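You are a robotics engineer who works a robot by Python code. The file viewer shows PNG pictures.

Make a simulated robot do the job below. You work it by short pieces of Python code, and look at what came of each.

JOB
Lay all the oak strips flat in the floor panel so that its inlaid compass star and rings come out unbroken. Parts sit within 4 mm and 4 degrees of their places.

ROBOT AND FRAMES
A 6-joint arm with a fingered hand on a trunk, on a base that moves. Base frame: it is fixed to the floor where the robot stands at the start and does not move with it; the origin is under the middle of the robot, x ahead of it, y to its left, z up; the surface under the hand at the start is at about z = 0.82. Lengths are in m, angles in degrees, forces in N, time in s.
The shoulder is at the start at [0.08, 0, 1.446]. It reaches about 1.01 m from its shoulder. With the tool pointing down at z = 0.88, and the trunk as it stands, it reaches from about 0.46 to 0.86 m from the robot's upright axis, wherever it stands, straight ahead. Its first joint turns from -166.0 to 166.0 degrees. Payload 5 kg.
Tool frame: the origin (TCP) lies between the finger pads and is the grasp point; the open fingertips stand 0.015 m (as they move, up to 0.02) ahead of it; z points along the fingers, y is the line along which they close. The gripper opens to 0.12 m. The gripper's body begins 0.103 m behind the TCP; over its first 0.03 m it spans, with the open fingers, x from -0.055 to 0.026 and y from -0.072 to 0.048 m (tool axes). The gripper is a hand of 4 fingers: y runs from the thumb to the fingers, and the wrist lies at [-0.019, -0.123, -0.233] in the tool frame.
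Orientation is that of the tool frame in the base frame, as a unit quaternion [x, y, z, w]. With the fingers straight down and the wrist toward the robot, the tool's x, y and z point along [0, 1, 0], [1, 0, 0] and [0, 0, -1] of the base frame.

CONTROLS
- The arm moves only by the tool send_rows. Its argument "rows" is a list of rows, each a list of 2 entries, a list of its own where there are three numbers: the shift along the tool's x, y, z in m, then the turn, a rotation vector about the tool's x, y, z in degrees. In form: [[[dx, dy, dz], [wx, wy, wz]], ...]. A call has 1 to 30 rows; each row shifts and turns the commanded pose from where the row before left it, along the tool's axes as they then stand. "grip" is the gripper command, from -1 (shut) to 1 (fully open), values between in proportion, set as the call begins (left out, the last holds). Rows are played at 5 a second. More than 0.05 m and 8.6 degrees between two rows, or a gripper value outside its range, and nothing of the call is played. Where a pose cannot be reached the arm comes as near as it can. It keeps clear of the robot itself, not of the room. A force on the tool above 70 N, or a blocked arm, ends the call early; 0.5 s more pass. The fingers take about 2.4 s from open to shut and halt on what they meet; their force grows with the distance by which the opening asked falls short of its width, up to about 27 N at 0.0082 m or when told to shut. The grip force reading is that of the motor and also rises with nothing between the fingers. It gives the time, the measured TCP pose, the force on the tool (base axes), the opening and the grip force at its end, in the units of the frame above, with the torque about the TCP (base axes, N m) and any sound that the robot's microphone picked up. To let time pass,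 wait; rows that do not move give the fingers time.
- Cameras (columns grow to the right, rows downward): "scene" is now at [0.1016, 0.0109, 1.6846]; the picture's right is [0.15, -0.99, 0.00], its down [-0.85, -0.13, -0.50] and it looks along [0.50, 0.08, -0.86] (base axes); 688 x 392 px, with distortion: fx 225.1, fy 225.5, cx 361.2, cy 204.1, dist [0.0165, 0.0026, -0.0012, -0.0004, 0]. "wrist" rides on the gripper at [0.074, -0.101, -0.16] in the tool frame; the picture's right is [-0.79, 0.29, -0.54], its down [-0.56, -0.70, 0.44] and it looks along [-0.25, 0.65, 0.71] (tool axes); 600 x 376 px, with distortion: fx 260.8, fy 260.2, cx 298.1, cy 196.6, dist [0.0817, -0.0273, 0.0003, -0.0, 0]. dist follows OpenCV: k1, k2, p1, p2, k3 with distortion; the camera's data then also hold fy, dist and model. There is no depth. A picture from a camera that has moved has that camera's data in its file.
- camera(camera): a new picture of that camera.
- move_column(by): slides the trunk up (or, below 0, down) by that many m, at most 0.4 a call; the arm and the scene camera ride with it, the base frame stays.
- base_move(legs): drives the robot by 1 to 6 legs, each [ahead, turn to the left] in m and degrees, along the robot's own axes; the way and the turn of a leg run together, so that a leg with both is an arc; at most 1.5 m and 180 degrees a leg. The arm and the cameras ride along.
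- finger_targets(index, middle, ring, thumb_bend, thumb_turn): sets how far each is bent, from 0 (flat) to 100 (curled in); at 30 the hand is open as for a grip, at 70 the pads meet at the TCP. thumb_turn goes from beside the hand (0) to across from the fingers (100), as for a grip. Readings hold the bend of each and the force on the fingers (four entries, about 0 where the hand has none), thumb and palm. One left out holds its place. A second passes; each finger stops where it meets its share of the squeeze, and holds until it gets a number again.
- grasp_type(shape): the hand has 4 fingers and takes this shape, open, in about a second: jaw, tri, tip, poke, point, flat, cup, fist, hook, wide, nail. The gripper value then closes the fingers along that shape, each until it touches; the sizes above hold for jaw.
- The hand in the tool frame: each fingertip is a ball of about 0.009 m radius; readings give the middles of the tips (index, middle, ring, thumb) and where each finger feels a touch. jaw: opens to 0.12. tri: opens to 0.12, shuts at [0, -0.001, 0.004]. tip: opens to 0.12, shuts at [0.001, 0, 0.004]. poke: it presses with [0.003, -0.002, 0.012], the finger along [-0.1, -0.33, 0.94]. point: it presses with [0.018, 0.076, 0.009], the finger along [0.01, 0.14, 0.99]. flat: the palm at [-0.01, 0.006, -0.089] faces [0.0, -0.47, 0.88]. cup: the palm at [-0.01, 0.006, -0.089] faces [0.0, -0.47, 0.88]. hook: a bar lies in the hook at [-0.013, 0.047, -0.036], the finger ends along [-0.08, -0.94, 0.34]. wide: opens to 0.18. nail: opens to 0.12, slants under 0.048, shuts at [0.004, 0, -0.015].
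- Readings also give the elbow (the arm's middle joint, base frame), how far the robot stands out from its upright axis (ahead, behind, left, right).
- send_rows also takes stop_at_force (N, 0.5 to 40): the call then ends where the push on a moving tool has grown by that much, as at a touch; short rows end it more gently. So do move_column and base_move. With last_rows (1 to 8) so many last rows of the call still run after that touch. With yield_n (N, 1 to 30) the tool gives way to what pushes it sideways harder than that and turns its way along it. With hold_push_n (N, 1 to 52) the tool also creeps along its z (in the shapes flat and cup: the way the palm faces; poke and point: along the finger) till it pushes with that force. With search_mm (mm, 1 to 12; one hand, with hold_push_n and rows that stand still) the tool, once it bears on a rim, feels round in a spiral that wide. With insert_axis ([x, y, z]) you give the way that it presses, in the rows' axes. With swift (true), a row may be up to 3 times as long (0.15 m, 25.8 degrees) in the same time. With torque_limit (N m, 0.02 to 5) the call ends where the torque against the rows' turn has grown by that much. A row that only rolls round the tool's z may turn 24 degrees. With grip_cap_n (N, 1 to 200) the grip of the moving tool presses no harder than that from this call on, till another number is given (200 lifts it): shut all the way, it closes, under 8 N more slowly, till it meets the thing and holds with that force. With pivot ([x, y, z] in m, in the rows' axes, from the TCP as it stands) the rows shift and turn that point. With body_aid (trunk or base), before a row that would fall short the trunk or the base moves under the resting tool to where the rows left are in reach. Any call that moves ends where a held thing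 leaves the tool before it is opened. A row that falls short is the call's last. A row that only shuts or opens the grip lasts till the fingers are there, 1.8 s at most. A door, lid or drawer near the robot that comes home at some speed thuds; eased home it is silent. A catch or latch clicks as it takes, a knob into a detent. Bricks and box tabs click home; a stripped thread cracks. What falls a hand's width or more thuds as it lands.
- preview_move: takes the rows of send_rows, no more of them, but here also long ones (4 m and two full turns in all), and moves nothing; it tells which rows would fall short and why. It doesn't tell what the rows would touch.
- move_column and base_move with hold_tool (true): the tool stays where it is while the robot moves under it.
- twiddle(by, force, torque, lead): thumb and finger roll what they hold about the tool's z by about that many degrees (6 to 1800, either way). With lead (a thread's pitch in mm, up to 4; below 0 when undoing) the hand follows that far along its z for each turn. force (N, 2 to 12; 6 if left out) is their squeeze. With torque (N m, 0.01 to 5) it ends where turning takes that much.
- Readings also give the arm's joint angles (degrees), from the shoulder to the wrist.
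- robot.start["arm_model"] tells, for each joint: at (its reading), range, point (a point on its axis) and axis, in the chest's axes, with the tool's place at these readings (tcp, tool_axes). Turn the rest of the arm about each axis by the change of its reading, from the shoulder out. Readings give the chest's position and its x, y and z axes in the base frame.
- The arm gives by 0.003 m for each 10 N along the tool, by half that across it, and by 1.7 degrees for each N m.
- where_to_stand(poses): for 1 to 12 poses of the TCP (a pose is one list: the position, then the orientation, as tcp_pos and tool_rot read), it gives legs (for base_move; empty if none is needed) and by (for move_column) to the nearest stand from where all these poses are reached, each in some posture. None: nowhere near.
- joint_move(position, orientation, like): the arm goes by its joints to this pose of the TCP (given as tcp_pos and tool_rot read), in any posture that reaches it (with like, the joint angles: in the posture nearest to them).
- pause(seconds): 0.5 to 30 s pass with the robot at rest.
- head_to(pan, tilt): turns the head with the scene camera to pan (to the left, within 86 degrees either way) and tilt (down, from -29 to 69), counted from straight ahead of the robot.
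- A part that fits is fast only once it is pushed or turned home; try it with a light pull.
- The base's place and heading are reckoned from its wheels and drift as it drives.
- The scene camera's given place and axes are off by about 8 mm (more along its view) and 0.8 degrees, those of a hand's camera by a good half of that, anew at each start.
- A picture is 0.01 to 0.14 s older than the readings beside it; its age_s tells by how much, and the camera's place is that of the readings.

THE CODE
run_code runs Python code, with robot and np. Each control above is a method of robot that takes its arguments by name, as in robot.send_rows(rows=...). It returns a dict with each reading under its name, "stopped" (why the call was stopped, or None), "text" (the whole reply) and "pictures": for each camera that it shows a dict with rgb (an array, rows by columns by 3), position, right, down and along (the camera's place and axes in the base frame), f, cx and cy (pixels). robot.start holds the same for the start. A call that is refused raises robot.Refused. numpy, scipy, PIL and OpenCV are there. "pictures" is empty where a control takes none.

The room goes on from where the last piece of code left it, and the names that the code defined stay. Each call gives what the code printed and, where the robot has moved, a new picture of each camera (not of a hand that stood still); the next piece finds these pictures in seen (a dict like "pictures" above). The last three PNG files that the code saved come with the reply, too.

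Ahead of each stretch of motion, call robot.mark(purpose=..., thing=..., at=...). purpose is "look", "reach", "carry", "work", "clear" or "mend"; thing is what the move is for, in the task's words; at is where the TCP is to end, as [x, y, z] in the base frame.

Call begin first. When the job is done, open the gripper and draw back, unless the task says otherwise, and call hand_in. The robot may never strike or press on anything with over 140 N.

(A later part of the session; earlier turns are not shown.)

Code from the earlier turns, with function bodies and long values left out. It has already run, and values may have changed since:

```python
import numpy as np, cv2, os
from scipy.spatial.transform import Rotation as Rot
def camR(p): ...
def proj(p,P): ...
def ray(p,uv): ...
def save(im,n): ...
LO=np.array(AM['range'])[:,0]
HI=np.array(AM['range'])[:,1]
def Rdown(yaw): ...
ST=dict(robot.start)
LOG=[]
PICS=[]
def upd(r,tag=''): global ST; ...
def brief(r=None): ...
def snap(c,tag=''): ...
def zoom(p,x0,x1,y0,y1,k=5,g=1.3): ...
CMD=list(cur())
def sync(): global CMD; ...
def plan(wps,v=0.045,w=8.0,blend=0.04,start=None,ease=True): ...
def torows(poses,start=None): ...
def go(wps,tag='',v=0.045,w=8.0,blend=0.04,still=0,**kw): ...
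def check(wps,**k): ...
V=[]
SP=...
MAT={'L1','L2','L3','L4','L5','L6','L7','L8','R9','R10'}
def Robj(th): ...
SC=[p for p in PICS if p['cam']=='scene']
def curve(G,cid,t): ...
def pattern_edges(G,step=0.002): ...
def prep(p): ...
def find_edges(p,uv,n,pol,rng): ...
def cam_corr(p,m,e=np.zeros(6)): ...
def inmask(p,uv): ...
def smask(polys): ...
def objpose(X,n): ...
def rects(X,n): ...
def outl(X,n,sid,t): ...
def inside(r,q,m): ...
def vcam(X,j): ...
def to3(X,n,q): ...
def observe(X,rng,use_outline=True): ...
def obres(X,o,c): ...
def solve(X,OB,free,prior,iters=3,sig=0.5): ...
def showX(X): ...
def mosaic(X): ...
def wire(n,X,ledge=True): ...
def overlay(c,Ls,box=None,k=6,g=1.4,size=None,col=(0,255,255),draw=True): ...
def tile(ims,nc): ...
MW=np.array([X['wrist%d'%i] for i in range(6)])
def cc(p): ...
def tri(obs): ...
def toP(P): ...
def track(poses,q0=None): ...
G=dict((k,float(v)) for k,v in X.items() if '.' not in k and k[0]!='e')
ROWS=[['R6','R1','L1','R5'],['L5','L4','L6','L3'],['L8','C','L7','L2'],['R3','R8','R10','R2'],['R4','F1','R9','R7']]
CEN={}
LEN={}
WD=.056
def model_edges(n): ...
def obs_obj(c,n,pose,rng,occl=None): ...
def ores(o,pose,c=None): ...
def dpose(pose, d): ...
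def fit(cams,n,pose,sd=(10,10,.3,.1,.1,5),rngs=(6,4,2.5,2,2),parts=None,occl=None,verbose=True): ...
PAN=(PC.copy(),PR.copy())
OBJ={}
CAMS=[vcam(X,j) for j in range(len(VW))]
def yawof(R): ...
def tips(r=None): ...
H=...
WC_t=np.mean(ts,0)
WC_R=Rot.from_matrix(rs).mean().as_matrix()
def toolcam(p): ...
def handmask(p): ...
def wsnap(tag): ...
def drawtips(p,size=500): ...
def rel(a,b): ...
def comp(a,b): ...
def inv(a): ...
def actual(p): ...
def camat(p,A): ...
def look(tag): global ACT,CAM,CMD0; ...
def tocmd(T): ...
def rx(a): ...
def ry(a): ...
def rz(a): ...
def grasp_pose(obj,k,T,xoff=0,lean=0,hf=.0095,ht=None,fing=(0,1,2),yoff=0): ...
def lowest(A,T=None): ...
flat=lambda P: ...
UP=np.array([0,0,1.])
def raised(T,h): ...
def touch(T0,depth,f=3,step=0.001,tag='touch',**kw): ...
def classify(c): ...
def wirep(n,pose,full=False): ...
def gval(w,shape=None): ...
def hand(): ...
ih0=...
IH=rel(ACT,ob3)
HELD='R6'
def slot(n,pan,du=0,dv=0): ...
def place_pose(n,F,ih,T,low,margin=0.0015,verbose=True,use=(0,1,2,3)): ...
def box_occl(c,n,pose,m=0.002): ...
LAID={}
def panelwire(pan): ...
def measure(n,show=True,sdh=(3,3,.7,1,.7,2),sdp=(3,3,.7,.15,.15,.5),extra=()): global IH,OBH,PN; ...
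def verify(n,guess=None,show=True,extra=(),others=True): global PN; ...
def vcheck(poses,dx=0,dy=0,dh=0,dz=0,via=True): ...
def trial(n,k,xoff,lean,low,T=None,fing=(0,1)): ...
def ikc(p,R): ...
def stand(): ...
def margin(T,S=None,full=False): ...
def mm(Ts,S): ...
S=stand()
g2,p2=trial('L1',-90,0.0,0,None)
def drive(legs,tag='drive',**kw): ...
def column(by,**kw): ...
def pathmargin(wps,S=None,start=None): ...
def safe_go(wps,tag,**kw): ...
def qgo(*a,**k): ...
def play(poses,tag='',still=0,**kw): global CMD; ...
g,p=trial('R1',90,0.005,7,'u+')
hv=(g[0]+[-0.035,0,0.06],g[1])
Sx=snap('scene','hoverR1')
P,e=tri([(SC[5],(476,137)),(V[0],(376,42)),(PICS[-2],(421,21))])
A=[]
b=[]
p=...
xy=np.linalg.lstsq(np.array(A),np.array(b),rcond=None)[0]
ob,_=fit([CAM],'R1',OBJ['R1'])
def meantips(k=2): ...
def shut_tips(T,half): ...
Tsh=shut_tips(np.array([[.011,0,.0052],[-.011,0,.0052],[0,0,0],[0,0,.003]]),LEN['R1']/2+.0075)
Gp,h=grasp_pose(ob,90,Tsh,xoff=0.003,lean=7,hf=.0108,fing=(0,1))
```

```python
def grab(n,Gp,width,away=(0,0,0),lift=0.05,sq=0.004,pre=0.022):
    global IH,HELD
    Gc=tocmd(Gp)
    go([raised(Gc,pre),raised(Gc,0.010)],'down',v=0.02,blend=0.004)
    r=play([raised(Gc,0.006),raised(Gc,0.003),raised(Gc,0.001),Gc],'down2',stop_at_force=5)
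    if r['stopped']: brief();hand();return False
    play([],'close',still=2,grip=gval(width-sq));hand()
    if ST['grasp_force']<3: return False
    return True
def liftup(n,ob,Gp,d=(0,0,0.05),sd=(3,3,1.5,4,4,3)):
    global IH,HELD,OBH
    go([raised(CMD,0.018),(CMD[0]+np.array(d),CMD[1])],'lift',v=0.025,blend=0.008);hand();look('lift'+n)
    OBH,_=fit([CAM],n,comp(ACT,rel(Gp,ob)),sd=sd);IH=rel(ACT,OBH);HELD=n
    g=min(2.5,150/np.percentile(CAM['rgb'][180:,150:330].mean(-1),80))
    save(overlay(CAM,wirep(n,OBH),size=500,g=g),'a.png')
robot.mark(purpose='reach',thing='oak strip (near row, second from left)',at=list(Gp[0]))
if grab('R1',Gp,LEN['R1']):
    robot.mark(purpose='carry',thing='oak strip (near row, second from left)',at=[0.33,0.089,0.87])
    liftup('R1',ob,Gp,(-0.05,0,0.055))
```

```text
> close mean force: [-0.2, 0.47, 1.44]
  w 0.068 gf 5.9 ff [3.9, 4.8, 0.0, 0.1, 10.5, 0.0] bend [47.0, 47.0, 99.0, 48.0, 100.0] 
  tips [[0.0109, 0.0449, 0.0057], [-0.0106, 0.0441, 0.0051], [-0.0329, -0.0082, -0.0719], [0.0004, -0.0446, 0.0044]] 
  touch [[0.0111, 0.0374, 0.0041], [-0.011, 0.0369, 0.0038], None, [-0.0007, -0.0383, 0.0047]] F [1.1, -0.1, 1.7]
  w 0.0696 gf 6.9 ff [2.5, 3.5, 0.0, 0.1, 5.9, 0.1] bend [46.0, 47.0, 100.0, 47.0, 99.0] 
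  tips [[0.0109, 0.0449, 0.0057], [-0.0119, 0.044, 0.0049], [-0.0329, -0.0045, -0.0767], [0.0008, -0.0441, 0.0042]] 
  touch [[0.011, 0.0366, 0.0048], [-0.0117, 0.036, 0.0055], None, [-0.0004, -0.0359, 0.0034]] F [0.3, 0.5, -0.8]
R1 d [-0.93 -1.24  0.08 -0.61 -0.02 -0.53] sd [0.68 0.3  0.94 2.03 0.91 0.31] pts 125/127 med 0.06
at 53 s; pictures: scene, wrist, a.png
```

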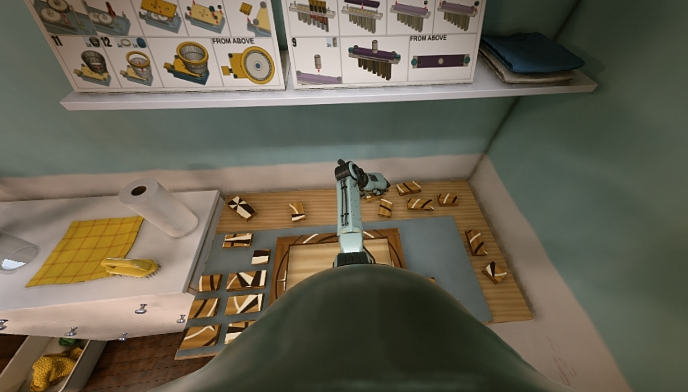

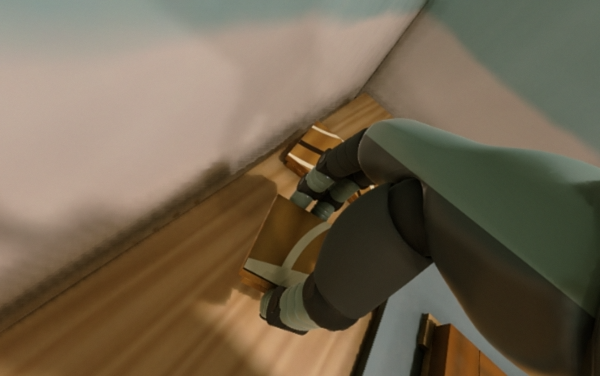

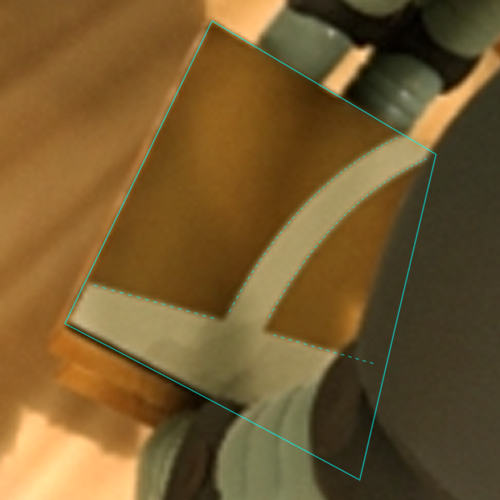

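```python
RB=0.0108
USE=(0,1,3)
Tp=place_pose('R1',slot('R1',PAN),IH,meantips(),'u+',margin=0.001,use=USE);hv=raised(Tp,0.022)
S=stand()
for dx in(-.05,-.07,-.09,-.11): print(dx,[margin(T,S+[dx,0,0,.112],True) for T in(Tp,hv,raised(Tp,.045))])
mid=([0.54,0.07,0.895],Rdown(45)@ry(5));print(pathmargin([([0.70,0.0,0.90],Rdown(-25)@ry(5)),mid]))
```

```text
tilt 9.6, strip edge 2.7 mm over the floor tips in strip frame [[-43.9, -6.9, -2.1], [-43.3, 15.2, -3.9], [45.2, 3.9, -5.0]]
-0.05 [(np.float64(7.0), 'body'), (np.float64(6.1), 'body'), (np.float64(5.4), 'body')]
-0.07 [(np.float64(10.8), 'body'), (np.float64(8.7), 'pitch'), (np.float64(6.0), 'pitch')]
-0.09 [(np.float64(11.9), 'pitch'), (np.float64(9.2), 'pitch'), (np.float64(6.5), 'pitch')]
-0.11 [(np.float64(12.4), 'pitch'), (np.float64(9.7), 'pitch'), (np.float64(7.0), 'pitch')]
((np.float64(13.8), 'body'), 14, 15)
at 53 s; pictures: none, as the robot has not moved
```

```python
robot.mark(purpose='carry',thing='oak strip (near row, second from left)',at=list(Tp[0]))
safe_go([([0.70,0.0,0.895],Rdown(-25)@ry(5)),([0.55,0.07,0.89],Rdown(45)@ry(5))],'carry')
drive([[-0.055,0]]);column(0.11)
safe_go([([0.40,0.09,0.925],Rdown(78)@ry(6)),raised(hv,.015),hv],'carry');brief();hand();look('overR1')
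measure('R1',sdp=(5,5,1,.15,.15,.7))
```

```text
base [0.0129, -0.002, 0.1] stand [ 0.02    0.0009 -0.0917  1.445 ] None
stand [ 0.0174 -0.0004 -0.0917  1.5547] None
t 62.3 tcp [0.3273, 0.0914, 0.8871] yaw 96.1 z [-0.125  0.19  -0.974] F [0.2, 0.3, -0.1] w 0.0693 gf 5.6 base [0.013, -0.002, 0.1] stop None
  w 0.0693 gf 5.6 ff [3.1, 3.7, 0.0, 0.0, 6.9, 0.0] bend [46.0, 47.0, 100.0, 48.0, 99.0] 
  tips [[0.0109, 0.0449, 0.0057], [-0.0112, 0.0431, 0.0053], [-0.0326, -0.0043, -0.0774], [0.0006, -0.0442, 0.0039]] 
  touch [[0.0105, 0.0367, 0.0048], [-0.0112, 0.0375, 0.0052], None, [-0.0003, -0.0363, 0.0037]] F [0.2, 0.3, -0.1]
R1 d [ 0.4  -0.33  0.14  0.11 -0.14 -0.09] sd [0.44 0.22 0.64 0.93 0.61 0.3 ] pts 94/125 med 0.09
panel d [-1.1  -2.43  0.43 -0.07 -0.01 -0.09] sd [0.32 0.04 0.36 0.09 0.09 0.06] pts 824/1017 med 0.12
strip vs slot [ 4.55  1.58 29.76] [ 0.55  9.54 -0.18]
at 62 s; pictures: scene, wrist, a.png
```

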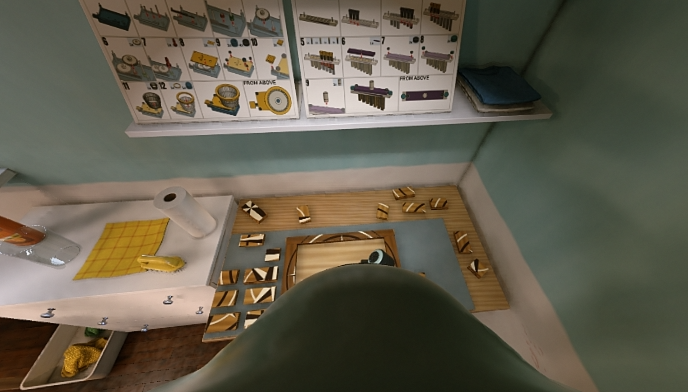

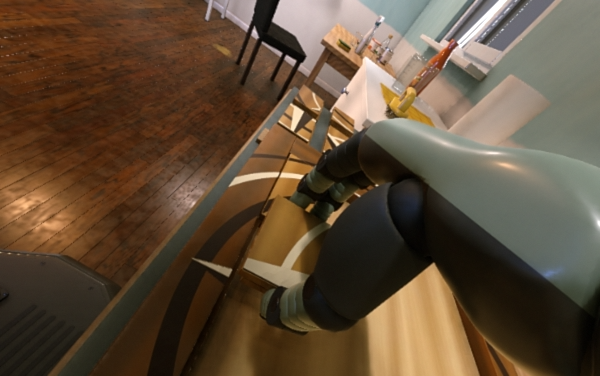

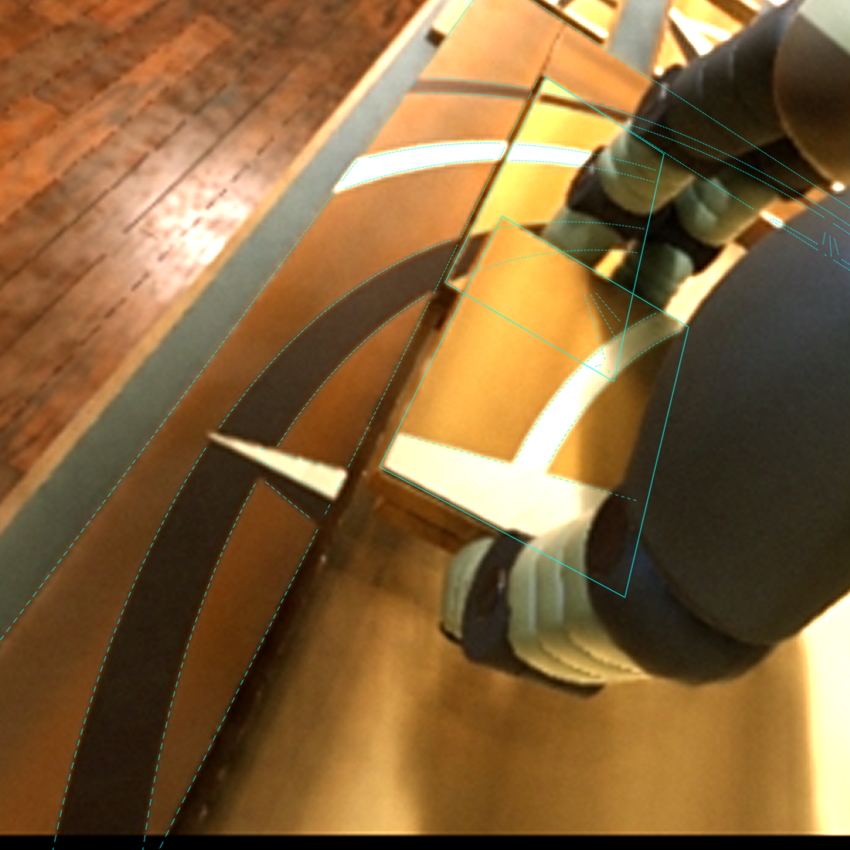

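```python
def aim(n,low,du=0,dv=0,margin_=0.001,verbose=True,dth=0):
    F=slot(n,PN,du,dv);F=(F[0],F[1]@rz(dth))
    Tp=place_pose(n,F,IH,meantips(3),low,margin=margin_,use=USE,verbose=verbose)
    print('  to go (u,v,w)',np.round((comp(Tp,IH)[0]-OBH[0])@PN[1]*1e3,2),np.round(np.degrees(Rot.from_matrix(PN[1].T@Tp[1]@ACT[1].T@PN[1]).as_rotvec()),2))
    return tocmd(Tp)
def lower(n,low,du=0,dv=0,h=0.0015,**kw):
    Tc=aim(n,low,du,dv)
    go([raised(Tc,0.012)],'lower',v=0.012,blend=0.002)
    r=play([raised(Tc,0.008),raised(Tc,0.005),raised(Tc,(0.005+h)/2),raised(Tc,h)],'lower2',stop_at_force=4);brief();look('near'+n);measure(n,sdp=(5,5,1,.15,.15,.7),**kw)
    return aim(n,low,du,dv)
Tc=lower('R1','u+',0.2,0.2)
```

```text
tilt 10.3, strip edge 2.3 mm over the floor tips in strip frame [[-44.3, -6.7, -2.1], [-42.8, 15.4, -4.3], [44.0, 5.0, -4.7]]
  to go (u,v,w) [ -1.1   -1.38 -21.31] [-0.54  0.76  0.23]
t 64.3 tcp [0.3274, 0.0911, 0.8672] yaw 96.3 z [-0.139  0.196 -0.971] F [-0.2, 0.2, 0.1] w 0.0689 gf 6.5 base [0.0129, -0.002, 0.1] stop None
R1 d [-0.12  0.05  0.16  0.1  -0.14  0.14] sd [0.42 0.21 0.62 0.9  0.6  0.28] pts 114/127 med 0.08
panel d [-0.51 -2.57  0.1  -0.01 -0.01 -0.09] sd [0.34 0.04 0.51 0.13 0.09 0.05] pts 784/983 med 0.12
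strip vs slot [ 4.19  0.66 10.86] [-0.18  9.97  0.25]
tilt 10.0, strip edge 2.8 mm over the floor tips in strip frame [[-44.2, -6.6, -2.2], [-42.6, 15.4, -4.4], [44.7, 4.4, -5.1]]
  to go (u,v,w) [-0.84 -0.46 -2.04] [ 0.16  0.03 -0.26]
at 64 s; pictures: scene, wrist, a.png
```

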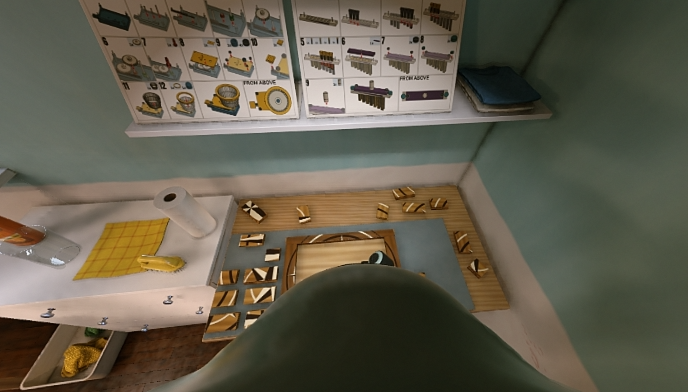

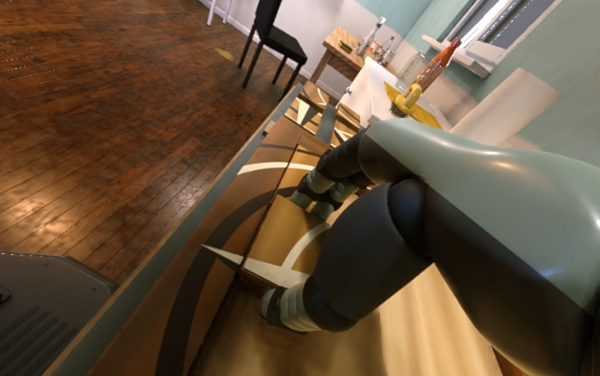

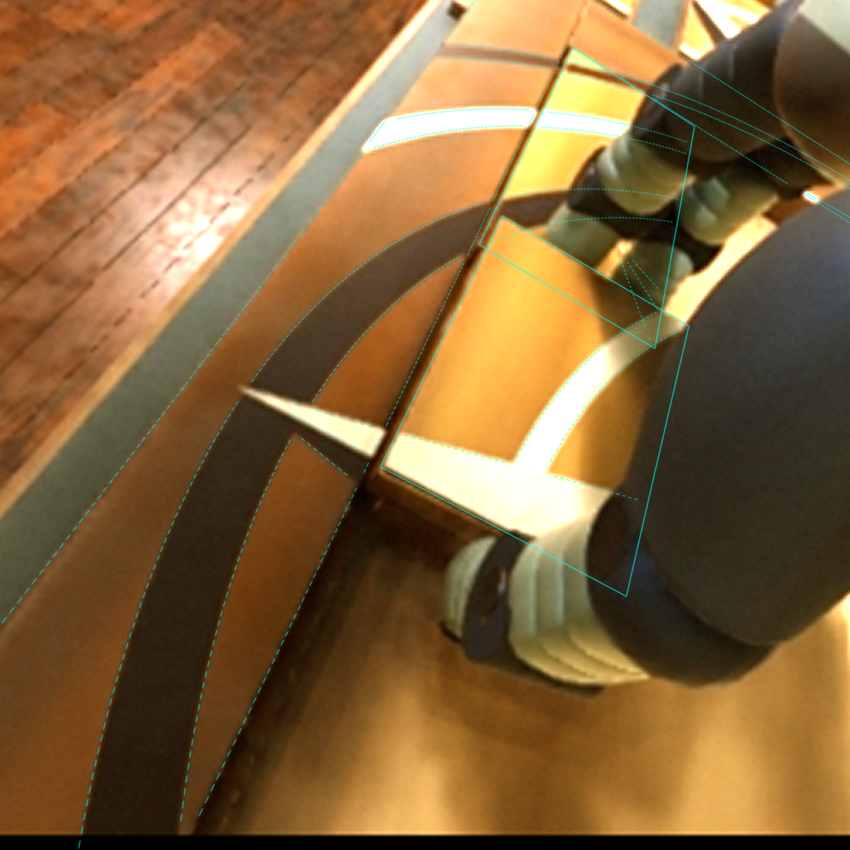

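```python
def setdown(n,Tc,width,name,up=0.035,opn=0.007,extra=0.0005):
    r=play([raised(Tc,0.001),raised(Tc,-extra)],'set',stop_at_force=3);brief()
    robot.mark(purpose='clear',thing=name,at=list(CMD[0]+UP*up))
    play([],'open',still=1,grip=gval(width+opn));print('  w',ST['gripper_width'],ST['finger forces'])
    go([raised(CMD,up)],'up',v=0.025);look('laid'+n)
def verify(n,guess=None,show=True,extra=()):
    global PN
    parts={'P':(np.zeros(3),np.eye(3))};parts.update({m:v for m,v in LAID.items() if m!=n});parts.update({m:rel(PAN,OBJ[m]) for m in extra})
    PN,info=fit([CAM],'panel',PN,sd=(3,3,.7,.15,.15,.5),parts=parts)
    g=slot(n,PN) if guess is None else guess
    f6,_=fit([CAM],n,g,sd=(3,3,5,5,5,2));f3,i3=fit([CAM],n,g,sd=(3,3,.05,.03,.03,2),verbose=False)
    LAID[n]=rel(PN,f3);print(n,'offset from its place: u %.2f v %.2f mm, %.2f deg'%off(n),'med %.2f'%i3['med'])
    if show:
        L=np.vstack([panelwire(PN)]+[wirep(m,comp(PN,LAID[m])) for m in LAID]);L=L[(np.abs(proj(CAM,L))<2000).all((1,2))]
        uv=proj(CAM,f3[0]);g=min(2.5,150/np.percentile(CAM['rgb'][180:,150:330].mean(-1),80))
        save(np.hstack([overlay(CAM,L,box=(uv[0]-20,uv[1],100),size=560,g=g,draw=d) for d in(False,True)]),'a.png')
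def off(n): return (*((LAID[n][0][:2]-CEN[n])*1e3),np.degrees(Rot.from_matrix(LAID[n][1]).as_rotvec()[2]))
setdown('R1',Tc,LEN['R1'],'oak strip (near row, second from left)');verify('R1')
```

```text
> set stopped in row 2: the force on the tool changed by as much as was asked; the commanded pose now lies on the row's line, as far along as the tool got
t 65.4 tcp [0.3273, 0.0911, 0.8671] yaw 96.3 z [-0.138  0.2   -0.97 ] F [-0.9, -0.3, 0.4] w 0.0684 gf 6.6 base [0.0129, -0.002, 0.1] stop stopped in row 2: the force on the tool changed by as much as was asked; the commanded pose now lies on the row's line, as far along as the tool got
  > open mean force: [-0.11, 0.13, 0.17]
  w 0.0781 [0.0, 0.0, 0.0, 0.0, 0.1, 0.0]
panel d [-0.77  0.93 -0.18 -0.03 -0.06 -0.01] sd [0.27 0.04 0.29 0.06 0.09 0.05] pts 975/1174 med 0.10
R1 d [ 0.94  1.17  1.69  0.43 -1.25 -1.  ] sd [1.07 0.39 1.46 1.55 0.77 0.34] pts 172/177 med 0.06
R1 offset from its place: u -0.30 v 1.62 mm, -1.15 deg med 0.16
at 68 s; pictures: scene, wrist, a.png
```

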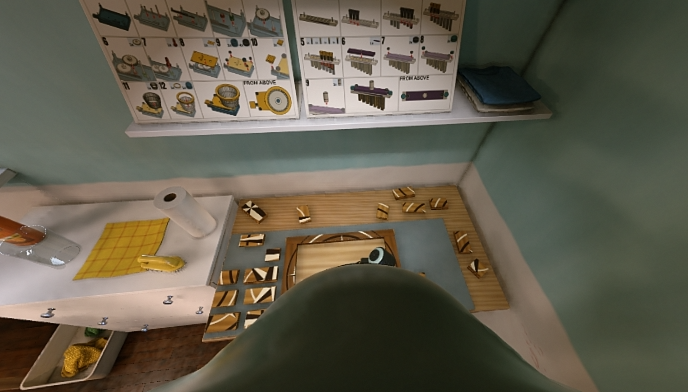

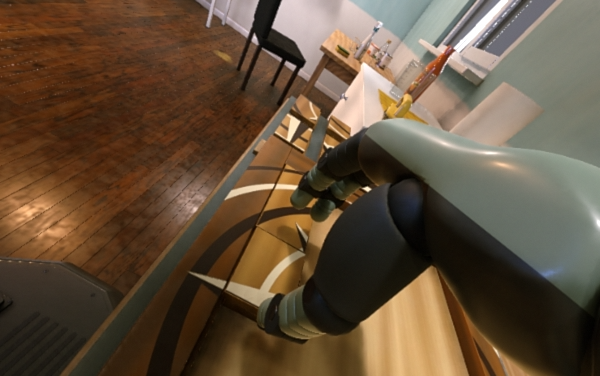

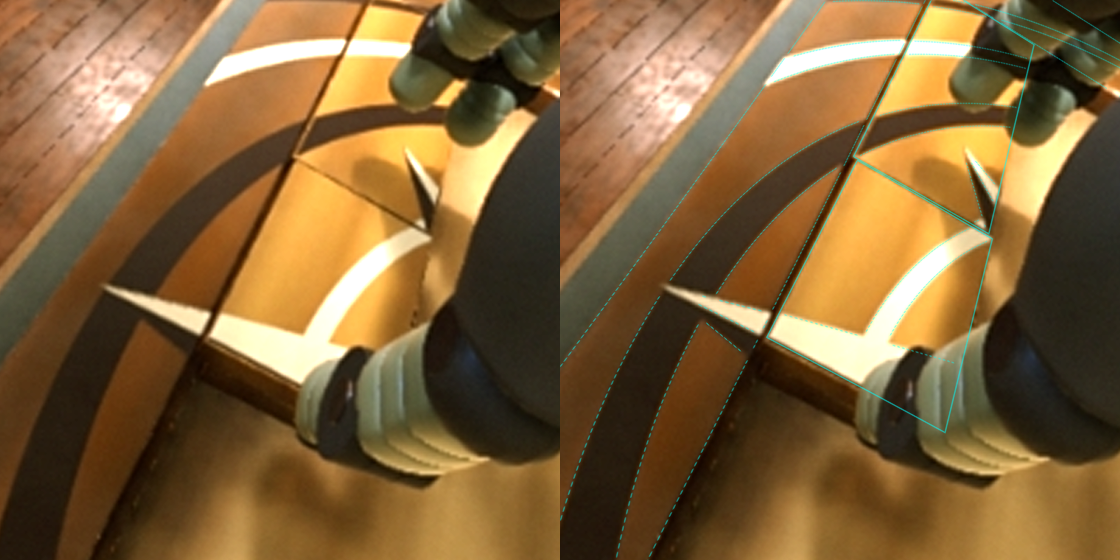

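```python
def framewire(pan,lg=.006,T=.015,hl=.0075):
    A,B=G['A'],G['B'];L=[]
    for v,w in((-B,0),(-B,-T+hl),(-B+lg,-T+hl),(-B+lg,-T),(B,0),(B,-T)):
        us=np.linspace(-A,A,9);L+=[((a,v,w),(b,v,w)) for a,b in zip(us[:-1],us[1:])]
    for u in(-A,A):
        for w in(0,-T):
            vs=np.linspace(-B,B,7);L+=[((u,a,w),(u,b,w)) for a,b in zip(vs[:-1],vs[1:])]
    return pan[0]+np.array(L)@pan[1].T
def ov2(c,L,box,size=500,g=2): 
    L=L[(np.abs(proj(c,L))<2000).all((1,2))];return [overlay(c,L,box=box,size=size,g=g,draw=d) for d in(False,True)]
ims=ov2(CAM,np.vstack([wirep('R1',comp(PN,LAID['R1']),True),framewire(PN)]),(232,310,32),g=3.5)
ims+=ov2(CAMS[4],framewire(PAN),(85,100,24),g=2)
pl=[p for p in PICS if p['tag']=='liftR1'][0];c=camat(pl,actual(pl))
ims+=ov2(c,wirep('R1',comp(actual(pl),IH),True),(255,280,24),g=2.5)
ims+=ov2(CAMS[4],framewire(PAN),(268,118,20),g=2)
save(tile([cv2.resize(i,(420,420)) for i in ims],4),'a.png')
```

```text
at 68 s; pictures: a.png
```

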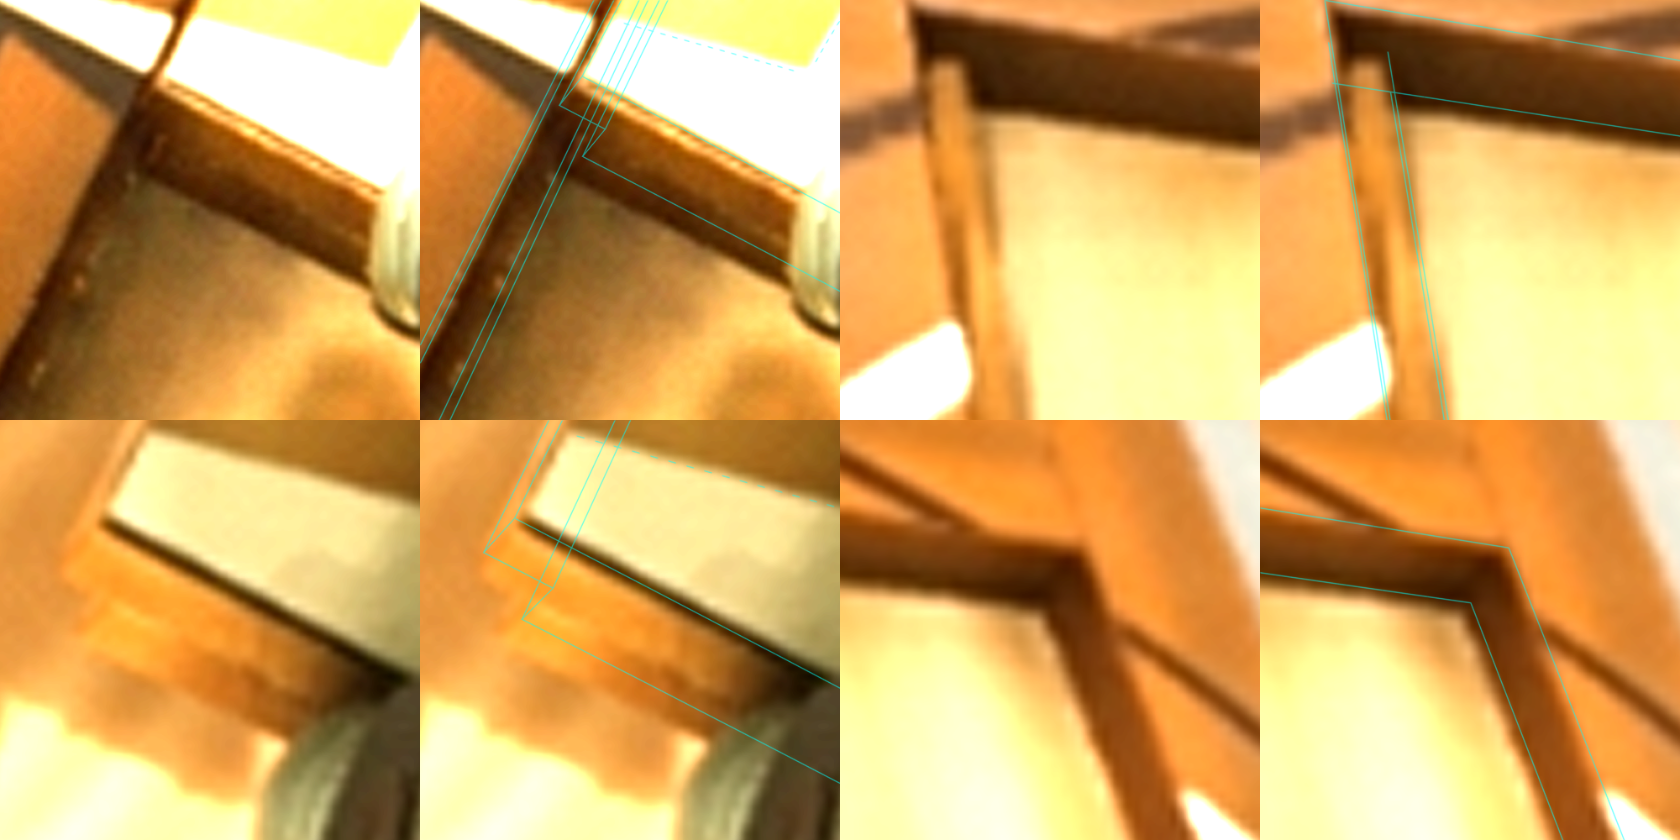

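```python
def scanline(c,pose,f,ts):
    out=[]
    for t in ts:
        P=pose[0]+f(t)@pose[1].T;uv=proj(c,P)
        if not inmask(c,uv).all(): return None
        X_=uv.astype(np.float32)[None];out.append(cv2.remap(prep(c),X_[...,0],X_[...,1],cv2.INTER_CUBIC)[0].mean(0))
    g=np.linalg.norm(np.gradient(np.array(out),axis=0),axis=1);return g
ts=np.arange(.012,.025,.0001);vv=np.linspace(-.018,.025,30)
for j,n in[(5,'L1'),(5,'L3'),(5,'L5'),(4,'L2'),(4,'L4'),(4,'L7'),(4,'L8'),(2,'R1'),(2,'R2'),(2,'R4'),(3,'R3'),(2,'R9')]:
    c=CAMS[j];o=OBJ[n];s=np.sign(((c['position']-o[0])@o[1])[0])
    g=scanline(c,o,lambda t:np.c_[np.full(30,s*LEN[n]/2),vv,np.full(30,-t)],ts)
    if g is not None: print(n,j,'T=%.1f'%(ts[g.argmax()]*1e3),round(g.max(),2),end=' | ')
print()
for j,f in[(4,lambda t:np.c_[np.full(30,-G['A']),np.linspace(-.12,.12,30),np.full(30,-t)]),(4,lambda t:np.c_[np.linspace(-.18,-.1,30),np.full(30,G['B']),np.full(30,-t)]),(3,lambda t:np.c_[np.linspace(.05,.17,30),np.full(30,G['B']),np.full(30,-t)])]:
    g=scanline(CAMS[j],PAN,f,ts);print('frame depth %.1f'%(ts[g.argmax()]*1e3) if g is not None else None)
ls=np.arange(.003,.012,.0001)
for j,n,w in[(3,'R10',-.009),(3,'R10',-.018),(5,'L2',-.009),(5,'L1',-.009)]:
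    g=scanline(CAMS[j],OBJ[n],lambda t:np.c_[np.linspace(-.04,.04,30),np.full(30,WD/2+t),np.full(30,w)],ls);print(n,w,'ledge %.1f'%(ls[g.argmax()]*1e3))
```

```text
L1 5 T=18.3 1.58 | L3 5 T=19.3 1.32 | L5 5 T=19.3 1.25 | L2 4 T=15.7 3.59 | L4 4 T=15.4 3.1 | L7 4 T=14.7 2.03 | L8 4 T=18.9 1.76 | R1 2 T=20.9 0.87 | R2 2 T=19.1 1.31 | R4 2 T=18.8 1.34 | R3 3 T=18.4 1.29 | 
frame depth 18.3
frame depth 17.8
frame depth 18.5
R10 -0.009 ledge 5.3
R10 -0.018 ledge 3.9
L2 -0.009 ledge 4.8
L1 -0.009 ledge 5.6
at 68 s; pictures: none, as the robot has not moved
```

```python
TH=0.018
pt_=[p for p in PICS if p['tag']=='touchR6'][0];At=actual(pt_)
zt=(At[0]+np.array([[-0.0202,0.0805,0.01],[-0.0008,-0.0793,0.0071]])@At[1].T)[:,2];print('mat by touch',zt)
WP=[];seen_=set()
for p in PICS:
    if p['cam']=='wrist' and (p['tag'],p['st']['t']) not in seen_ and 'mask' in p: WP.append(p);seen_.add((p['tag'],p['st']['t']))
print([(p['tag'],p['st']['t']) for p in WP])
def epoch(p): t=p['st']['t'];return 0 if t<1 else 1 if t<42 else 2 if t<55 else 3
OBS=[]
for j,p in enumerate(WP):
    c=camat(p,actual(p));t=p['st']['t']
    names=[n for n in SP if not(n=='R6' and t>28) and not(n=='R1' and t>50)]
    parts={m:rel(PAN,OBJ[m]) for m in names};parts['P']=(np.zeros(3),np.eye(3))
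    held='R6' if 28<t<39 else 'R1' if 50<t<66 else None
    if p['tag'] in('liftR6','liftR1','setR6'): continue
    oc=None
    if held: oc=box_occl(c,held,comp(actual(p),IH if held=='R1' else rel(Gp,OBJ['R1']) if False else ih0),0.006)
    pn,info=fit([c],'all',PAN,sd=(3,3,2,.3,.3,.3),parts=parts,occl=oc,verbose=False)
    for o in info['O']:
        r=ores(o,comp(pn,parts[o['n']]))
        if len(r)>25 and np.median(np.abs(r))<.45: o['j']=j;OBS.append(o)
ACTS=[actual(p) for p in WP];names=list(SP)+['P']
def unpack(x):
    d={};d['m']=x[:6];d['z']=x[6:9];d['ep']=x[9:21].reshape(4,3);d['o']=x[21:84].reshape(21,3);d['e']=x[84:].reshape(-1,6);return d
def BAcam(d,j):
    p=WP[j];A=ACTS[j];e=d['e'][j];ep=d['ep'][epoch(p)]
    A=(A[0]+e[:3]*1e-3,Rot.from_rotvec(np.radians(e[3:])).as_matrix()@A[1]);A=(rz(ep[2])@A[0]+[ep[0]*1e-3,ep[1]*1e-3,0],rz(ep[2])@A[1])
    q=dict(p);q.update(position=WC_t,right=WC_R[0],down=WC_R[1],along=WC_R[2]);tc=cam_corr(q,d['m']);M=camR(tc)@A[1].T
    tc.update(position=A[0]+A[1]@tc['position'],right=M[0],down=M[1],along=M[2]);return tc
def BAobj(d,n):
    o=PAN if n=='P' else OBJ[n];k=2 if n=='P' else 1 if (n in MAT or n=='R6') else 0;v=d['o'][names.index(n)]
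    return np.array([o[0][0]+v[0]*1e-3,o[0][1]+v[1]*1e-3,d['z'][k]*1e-3]),rz(v[2])@o[1]
def BAres(x,w=None,touchc=True):
    d=unpack(x);cs=[BAcam(d,j) for j in range(len(WP))];ps={n:BAobj(d,n) for n in names}
    r=np.concatenate([ores(o,ps[o['n']],cs[o['j']]) for o in OBS])
    if w is None: return r
    pri=np.r_[d['m']/[.5,.5,.5,4,4,4],(d['ep']/np.array([[3,3,.3],[.01,.01,.001],[3,3,.3],[3,3,.3]])).ravel(),d['o'].ravel()/10,(d['e']/[.4,.4,.4,.06,.06,.06]).ravel(),(d['z'][1]-(zt.mean()+TH)*1e3)/(.4 if touchc else 50)]
    return np.r_[r*w,pri]
x0=np.r_[MW,835.2,846.8,856.1,np.zeros(12+63+6*len(WP))];w0=np.concatenate([o['w'] for o in OBS]);print(len(w0))
for tcn in(False,True):
    x=x0.copy()
    for it in range(4):
        r=BAres(x);w=w0/np.sqrt(1+(r/(1.0 if it<2 else .4))**2)/1.0;f0=BAres(x,w,tcn)
        J=np.stack([(BAres(x+np.eye(len(x))[i]*1e-3,w,tcn)-f0)/1e-3 for i in range(len(x))],1);Hh=J.T@J;x=x-np.linalg.solve(Hh,J.T@f0)
    d=unpack(x);sdv=np.sqrt(np.diag(np.linalg.inv(Hh)));print('touch',tcn,'m',d['m'],sdv[:6],'z',d['z'],sdv[6:9],'ep',d['ep'].round(2).tolist(),np.median(np.abs(BAres(x))),d['e'].std(0))
```

```text
mat by touch [0.831  0.8312]
[('start', 0.0), ('back', 3.2), ('survey0', 12.3), ('survey1', 14.3), ('survey2', 16.7), ('survey3', 18.8), ('hoverR6', 24.0), ('touchR6', 27.4), ('liftR6', 30.0), ('overR6', 35.3), ('nearR6', 36.6), ('setR6', 37.7), ('laidR6', 40.3), ('hoverR1', 47.7), ('liftR1', 53.1), ('overR1', 62.3), ('nearR1', 64.3), ('laidR1', 67.7)]
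30922
touch False m [ 0.0002  0.2431  0.1619 -0.2676  2.4929 -3.7708] [0.0356 0.0362 0.0392 1.1292 1.0344 1.3684] z [836.818  848.9578 857.9216] [2.0313 2.0218 2.0092] ep [[-0.06, 0.97, -0.01], [-0.0, 0.0, -0.0], [1.12, -0.59, 0.12], [1.39, -0.54, 0.08]] 0.13089195349706967 [0.2299 0.3396 0.2192 0.0249 0.0147 0.0227]
touch True m [-0.0003  0.2436  0.1623 -0.1957  2.4273 -3.8586] [0.035  0.0356 0.0387 0.324  0.3023 0.3383] z [836.9495 849.0894 858.052 ] [0.4443 0.3924 0.4215] ep [[-0.06, 0.97, -0.01], [-0.0, 0.0, -0.0], [1.14, -0.59, 0.12], [1.38, -0.52, 0.08]] 0.1308786876748691 [0.2293 0.3397 0.2196 0.025  0.0147 0.0227]
at 68 s; pictures: none, as the robot has not moved
```

```python
MW=d['m'].copy();PAN=BAobj(d,'P')
for n in SP: OBJ[n]=BAobj(d,n)
PC,PR=PAN;RB=0.0100;LG=0.0055
def relook(p):
    global ACT,CAM
    ACT=actual(p);CAM=camat(p,ACT)
last=PICS[-1]
relook([p for p in PICS if p['tag']=='laidR6'][0]);PN=PAN;LAID={};verify('R6',show=False,extra=('L1','L2'))
relook(last);PN=PAN;verify('R1',show=False);verify('R6',show=False)
print(rel(PAN,PN)[0])
ims=ov2(CAM,np.vstack([wirep('R1',comp(PN,LAID['R1']),True),framewire(PN,LG,TH,TH/2)]),(232,310,32),g=3.5)
save(tile(ims,2),'a.png')
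def world(T): 
    W=comp((np.array([PN[0][0],PN[0][1],PAN[0][2]]),Robj(yawof(PN[1]))),inv(PAN));return comp(W,T)
```

```text
panel d [ 0.31 -0.18 -0.15  0.06 -0.02 -0.05] sd [0.34 0.16 0.41 0.05 0.06 0.04] pts 1320/1478 med 0.15
R6 d [-0.06  1.01  0.25  0.21 -0.04 -0.47] sd [0.85 0.39 1.62 0.95 0.74 0.26] pts 276/291 med 0.09
R6 offset from its place: u -0.19 v 1.06 mm, -0.43 deg med 0.08
panel d [-0.17 -0.7  -0.06 -0.02 -0.08 -0.11] sd [0.27 0.04 0.29 0.06 0.09 0.05] pts 982/1174 med 0.10
R1 d [ 1.03  1.18  1.81  0.38 -1.28 -1.  ] sd [1.08 0.4  1.47 1.56 0.77 0.34] pts 172/177 med 0.06
R1 offset from its place: u -0.29 v 1.67 mm, -1.16 deg med 0.16
panel d [ 0.01 -0.01  0.06 -0.01 -0.04  0.02] sd [0.21 0.04 0.25 0.05 0.09 0.06] pts 876/1020 med 0.11
R6 d [ 1.05  0.88  1.06  0.71  0.06 -0.61] sd [1.59 0.41 1.23 0.95 0.39 0.42] pts 289/329 med 0.10
R6 offset from its place: u -0.25 v 1.08 mm, -0.35 deg med 0.08
[-0.0002 -0.0007  0.    ]
at 68 s; pictures: a.png
```

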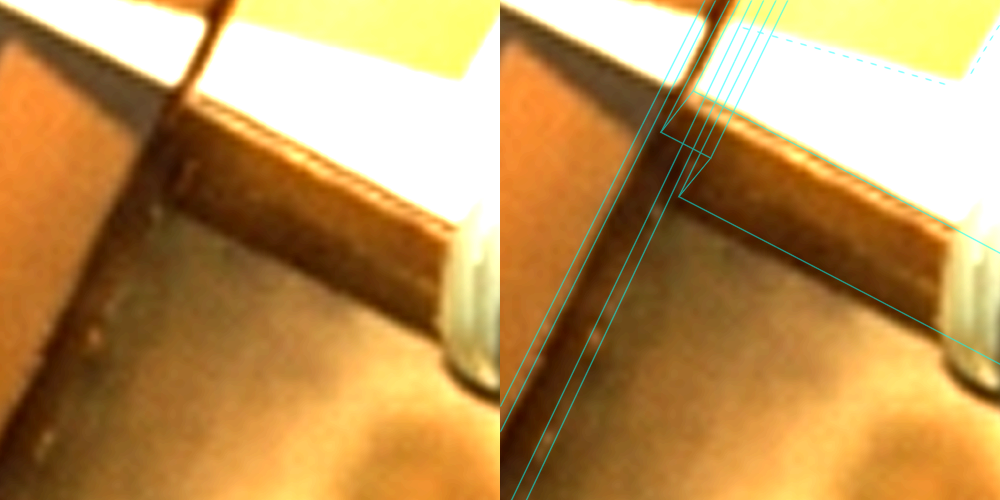

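```python
def tri_tips(n,k):
    half=(LEN[n]/2 if k%180 else .0308)+.0085
    return np.array([[.011,half,.0052],[-.011,half,.0052],[-.033,-.005,-.07],[0,-half,.004]])
def trial(n,k,xoff,lean,low,hf=.011,ht=None,obj=None):
    T=tri_tips(n,k);obj=obj or OBJ[n]
    g,h=grasp_pose(obj,k,T,xoff=xoff,lean=lean,hf=hf,ht=ht,fing=(0,1),yoff={0:.00275,180:-.00275}.get(k,0));ih=rel(g,obj)
    return g,place_pose(n,slot(n,PAN),ih,T,low,verbose=False,use=(0,1,3))
def pm(T,S,h=.035): return round(float(mm([T,raised(T,h)],S)))
for lean in(-6,-3,0,3):
    g,p=trial('R5',90,0.003,lean,'u-',ht=.015)
    print('lean',lean,'pick',[(bx,ch,pm(g,[bx,0,0,ch])) for bx in(.13,.15,.17) for ch in(1.445,1.42)],'place',[pm(p,S,.025) for S in([-.08,.11,-25,1.558],[-.05,.095,-25,1.558],[-.03,0,0,1.558])])
tasks={'L1':trial('L1',0,0,0,'v+',ht=.015),'L5':trial('L5',0,0,0,'v+',ht=.015),'L4':trial('L4',0,0,0,'v+',ht=.015),'L6':trial('L6',0,0,0,'v+',ht=.015),'L3':trial('L3',0,0,0,'v+',ht=.015),
'L8':trial('L8',0,0,0,'v+',ht=.015),'L7':trial('L7',0,0,0,'v+',ht=.015),'L2':trial('L2',0,0,0,'v+',ht=.015)}
for h,s in((-25,.22),(-25,.26),(-35,.24),(-35,.28),(-45,.28)):
    b=np.array([.15,0])-s*np.array([np.cos(np.radians(h)),np.sin(np.radians(h))])
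    for ch in(1.558,1.52,1.48):
        S=[*b,h,ch];print(h,s,b.round(3),ch,'R5',pm(trial('R5',90,0.003,0,'u-',ht=.015)[1],S,.025),{n:(pm(g,S),pm(p,S)) for n,(g,p) in tasks.items()})
```

```text
lean -6 pick [(0.13, 1.445, -9), (0.13, 1.42, -7), (0.15, 1.445, -6), (0.15, 1.42, 15), (0.17, 1.445, 18), (0.17, 1.42, 27)] place [8, 7, 8]
lean -3 pick [(0.13, 1.445, -7), (0.13, 1.42, -5), (0.15, 1.445, 11), (0.15, 1.42, 22), (0.17, 1.445, 24), (0.17, 1.42, 32)] place [7, 6, 7]
lean 0 pick [(0.13, 1.445, -5), (0.13, 1.42, 17), (0.15, 1.445, 19), (0.15, 1.42, 28), (0.17, 1.445, 30), (0.17, 1.42, 35)] place [6, 5, 6]
lean 3 pick [(0.13, 1.445, 13), (0.13, 1.42, 24), (0.15, 1.445, 26), (0.15, 1.42, 33), (0.17, 1.445, 34), (0.17, 1.42, 33)] place [5, 3, 4]
-25 0.22 [-0.049  0.093] 1.558 R5 5 {'L1': (10, -2), 'L5': (18, 11), 'L4': (15, 7), 'L6': (-14, 8), 'L3': (13, 18), 'L8': (-9, 17), 'L7': (27, 21), 'L2': (14, 27)}
-25 0.22 [-0.049  0.093] 1.52 R5 -1 {'L1': (10, -2), 'L5': (18, 11), 'L4': (15, 7), 'L6': (-9, 8), 'L3': (13, 18), 'L8': (9, 17), 'L7': (26, 21), 'L2': (14, 27)}
-25 0.22 [-0.049  0.093] 1.48 R5 -7 {'L1': (10, -1), 'L5': (18, 11), 'L4': (15, 7), 'L6': (-5, 9), 'L3': (13, 19), 'L8': (28, 18), 'L7': (26, 21), 'L2': (14, 26)}
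-25 0.26 [-0.086  0.11 ] 1.558 R5 7 {'L1': (12, 6), 'L5': (21, 14), 'L4': (16, 12), 'L6': (-17, 16), 'L3': (15, 26), 'L8': (-12, 22), 'L7': (31, 28), 'L2': (13, 35)}
-25 0.26 [-0.086  0.11 ] 1.52 R5 1 {'L1': (12, 6), 'L5': (21, 14), 'L4': (16, 12), 'L6': (-13, 16), 'L3': (15, 26), 'L8': (-7, 22), 'L7': (30, 28), 'L2': (13, 34)}
-25 0.26 [-0.086  0.11 ] 1.48 R5 -5 {'L1': (12, 7), 'L5': (21, 15), 'L4': (16, 13), 'L6': (-8, 17), 'L3': (15, 25), 'L8': (18, 22), 'L7': (30, 27), 'L2': (13, 28)}
-35 0.24 [-0.047  0.138] 1.558 R5 4 {'L1': (9, 2), 'L5': (13, 10), 'L4': (14, 7), 'L6': (-11, 11), 'L3': (10, 22), 'L8': (-6, 16), 'L7': (23, 23), 'L2': (15, 31)}
-35 0.24 [-0.047  0.138] 1.52 R5 -2 {'L1': (10, 2), 'L5': (13, 10), 'L4': (14, 7), 'L6': (-7, 11), 'L3': (10, 22), 'L8': (23, 16), 'L7': (22, 23), 'L2': (15, 31)}
-35 0.24 [-0.047  0.138] 1.48 R5 -8 {'L1': (10, 2), 'L5': (13, 11), 'L4': (14, 8), 'L6': (0, 12), 'L3': (10, 23), 'L8': (27, 17), 'L7': (22, 24), 'L2': (15, 26)}
-35 0.28 [-0.079  0.161] 1.558 R5 6 {'L1': (11, 9), 'L5': (16, 13), 'L4': (14, 12), 'L6': (-14, 18), 'L3': (12, 30), 'L8': (-8, 20), 'L7': (26, 30), 'L2': (14, 39)}
-35 0.28 [-0.079  0.161] 1.52 R5 0 {'L1': (11, 9), 'L5': (15, 13), 'L4': (14, 12), 'L6': (-9, 18), 'L3': (12, 30), 'L8': (15, 20), 'L7': (25, 30), 'L2': (14, 34)}
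-35 0.28 [-0.079  0.161] 1.48 R5 -6 {'L1': (11, 10), 'L5': (15, 13), 'L4': (14, 13), 'L6': (-5, 19), 'L3': (12, 25), 'L8': (31, 21), 'L7': (25, 27), 'L2': (14, 28)}
-45 0.28 [-0.048  0.198] 1.558 R5 5 {'L1': (12, 8), 'L5': (10, 10), 'L4': (14, 9), 'L6': (-8, 16), 'L3': (9, 29), 'L8': (18, 16), 'L7': (20, 28), 'L2': (17, 37)}
-45 0.28 [-0.048  0.198] 1.52 R5 -1 {'L1': (12, 8), 'L5': (10, 10), 'L4': (14, 9), 'L6': (4, 16), 'L3': (10, 29), 'L8': (21, 16), 'L7': (20, 28), 'L2': (17, 33)}
-45 0.28 [-0.048  0.198] 1.48 R5 -7 {'L1': (12, 9), 'L5': (10, 10), 'L4': (14, 9), 'L6': (-5, 17), 'L3': (10, 24), 'L8': (21, 17), 'L7': (20, 27), 'L2': (17, 27)}
at 68 s; pictures: none, as the robot has not moved
```

```python
NAME={n:'oak strip (row %d, %s)'%(i+1,['left end','second from left','second from right','right end'][k]) for i,rw in enumerate(ROWS) for k,n in enumerate(rw)}
g,p=trial('R5',90,0.003,0,'u-',ht=.015,obj=world(OBJ['R5']))
robot.mark(purpose='reach',thing=NAME['R5'],at=list(g[0]))
safe_go([([0.40,0.07,0.95],Rdown(70)),([0.56,-0.14,1.02],Rdown(-15))],'swing',grip=gval(LEN['R5']+0.012))
column(-0.115);drive([[0.14,0]])
hv=(g[0]+[-0.005,0,0.045],g[1]);print(margin(hv,None,True),margin(g,None,True))
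if not ST['stopped']:
    safe_go([([0.78,-0.32,0.905],Rdown(-62)),hv],'hover');brief();hand();look('hoverR5')
    ob,_=fit([CAM],'R5',world(OBJ['R5']))
```

```text
stand [ 0.0177  0.0003 -0.0917  1.4396] None
base [0.1392, -0.0005, -0.1] stand [ 0.1346 -0.0008 -0.2063  1.4387] stopped in leg 1: the robot was blocked (the scanner: something stands in the base's way); the commanded pose is now the measured one
(np.float64(31.0), 'elb') (np.float64(12.2), 'elb')
at 79 s; pictures: scene, wrist
```

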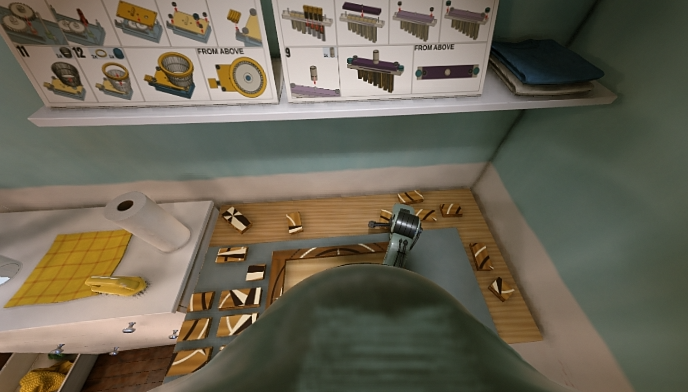

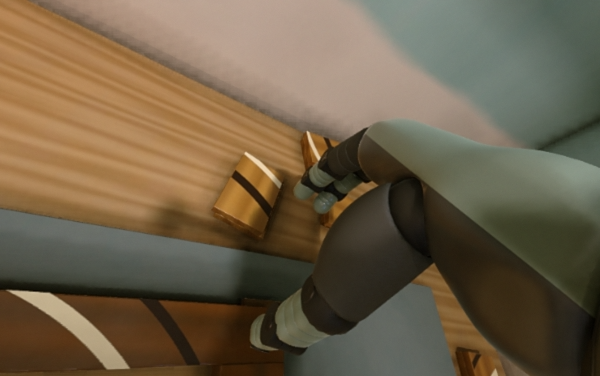

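```python
g,p=trial('R5',90,0.003,1.5,'u-',ht=.015,obj=world(OBJ['R5']));hv=(g[0]+[-0.005,0,0.045],g[1])
safe_go([([0.78,-0.32,0.905],Rdown(-62)),hv],'hover');brief();hand();look('hoverR5')
ob,_=fit([CAM],'R5',world(OBJ['R5']));fit([CAM],'R5',ob,sd=(5,5,5,3,3,3))
Gp,h=grasp_pose(ob,90,tri_tips('R5',90),xoff=0.003,lean=1.5,hf=.0112,ht=.0145,fing=(0,1));print(h,margin(Gp,None,True))
save(overlay(CAM,wirep('R5',ob),size=500,g=2),'a.png')
```

```text
t 81.6 tcp [0.8078, -0.4217, 0.882] yaw -86.5 z [ 0.021  0.025 -0.999] F [-0.4, -0.1, 0.0] w 0.1003 gf 0.2 base [0.1392, -0.0005, -0.1] stop None
  w 0.1003 gf 0.2 ff [0.0, 0.1, 0.0, 0.0, 0.1, 0.0] bend [36.0, 36.0, 95.0, 37.0, 98.0] 
  tips [[0.0114, 0.0591, 0.0046], [-0.0126, 0.0594, 0.0047], [-0.0332, -0.0082, -0.0651], [0.0001, -0.061, 0.0028]] 
  touch None F [-0.4, -0.1, 0.0]
R5 d [-1.79  0.91  0.06  0.01  0.01 -0.39] sd [0.21 0.22 0.27 0.1  0.1  0.24] pts 258/300 med 0.11
R5 d [-0.22  0.07 -0.41 -0.01  0.47  0.17] sd [0.88 0.46 1.77 0.98 0.89 0.45] pts 253/300 med 0.10
[0.0118 0.0112 0.0868 0.0145] (np.float64(16.6), 'elb')
at 82 s; pictures: scene, wrist, a.png
```

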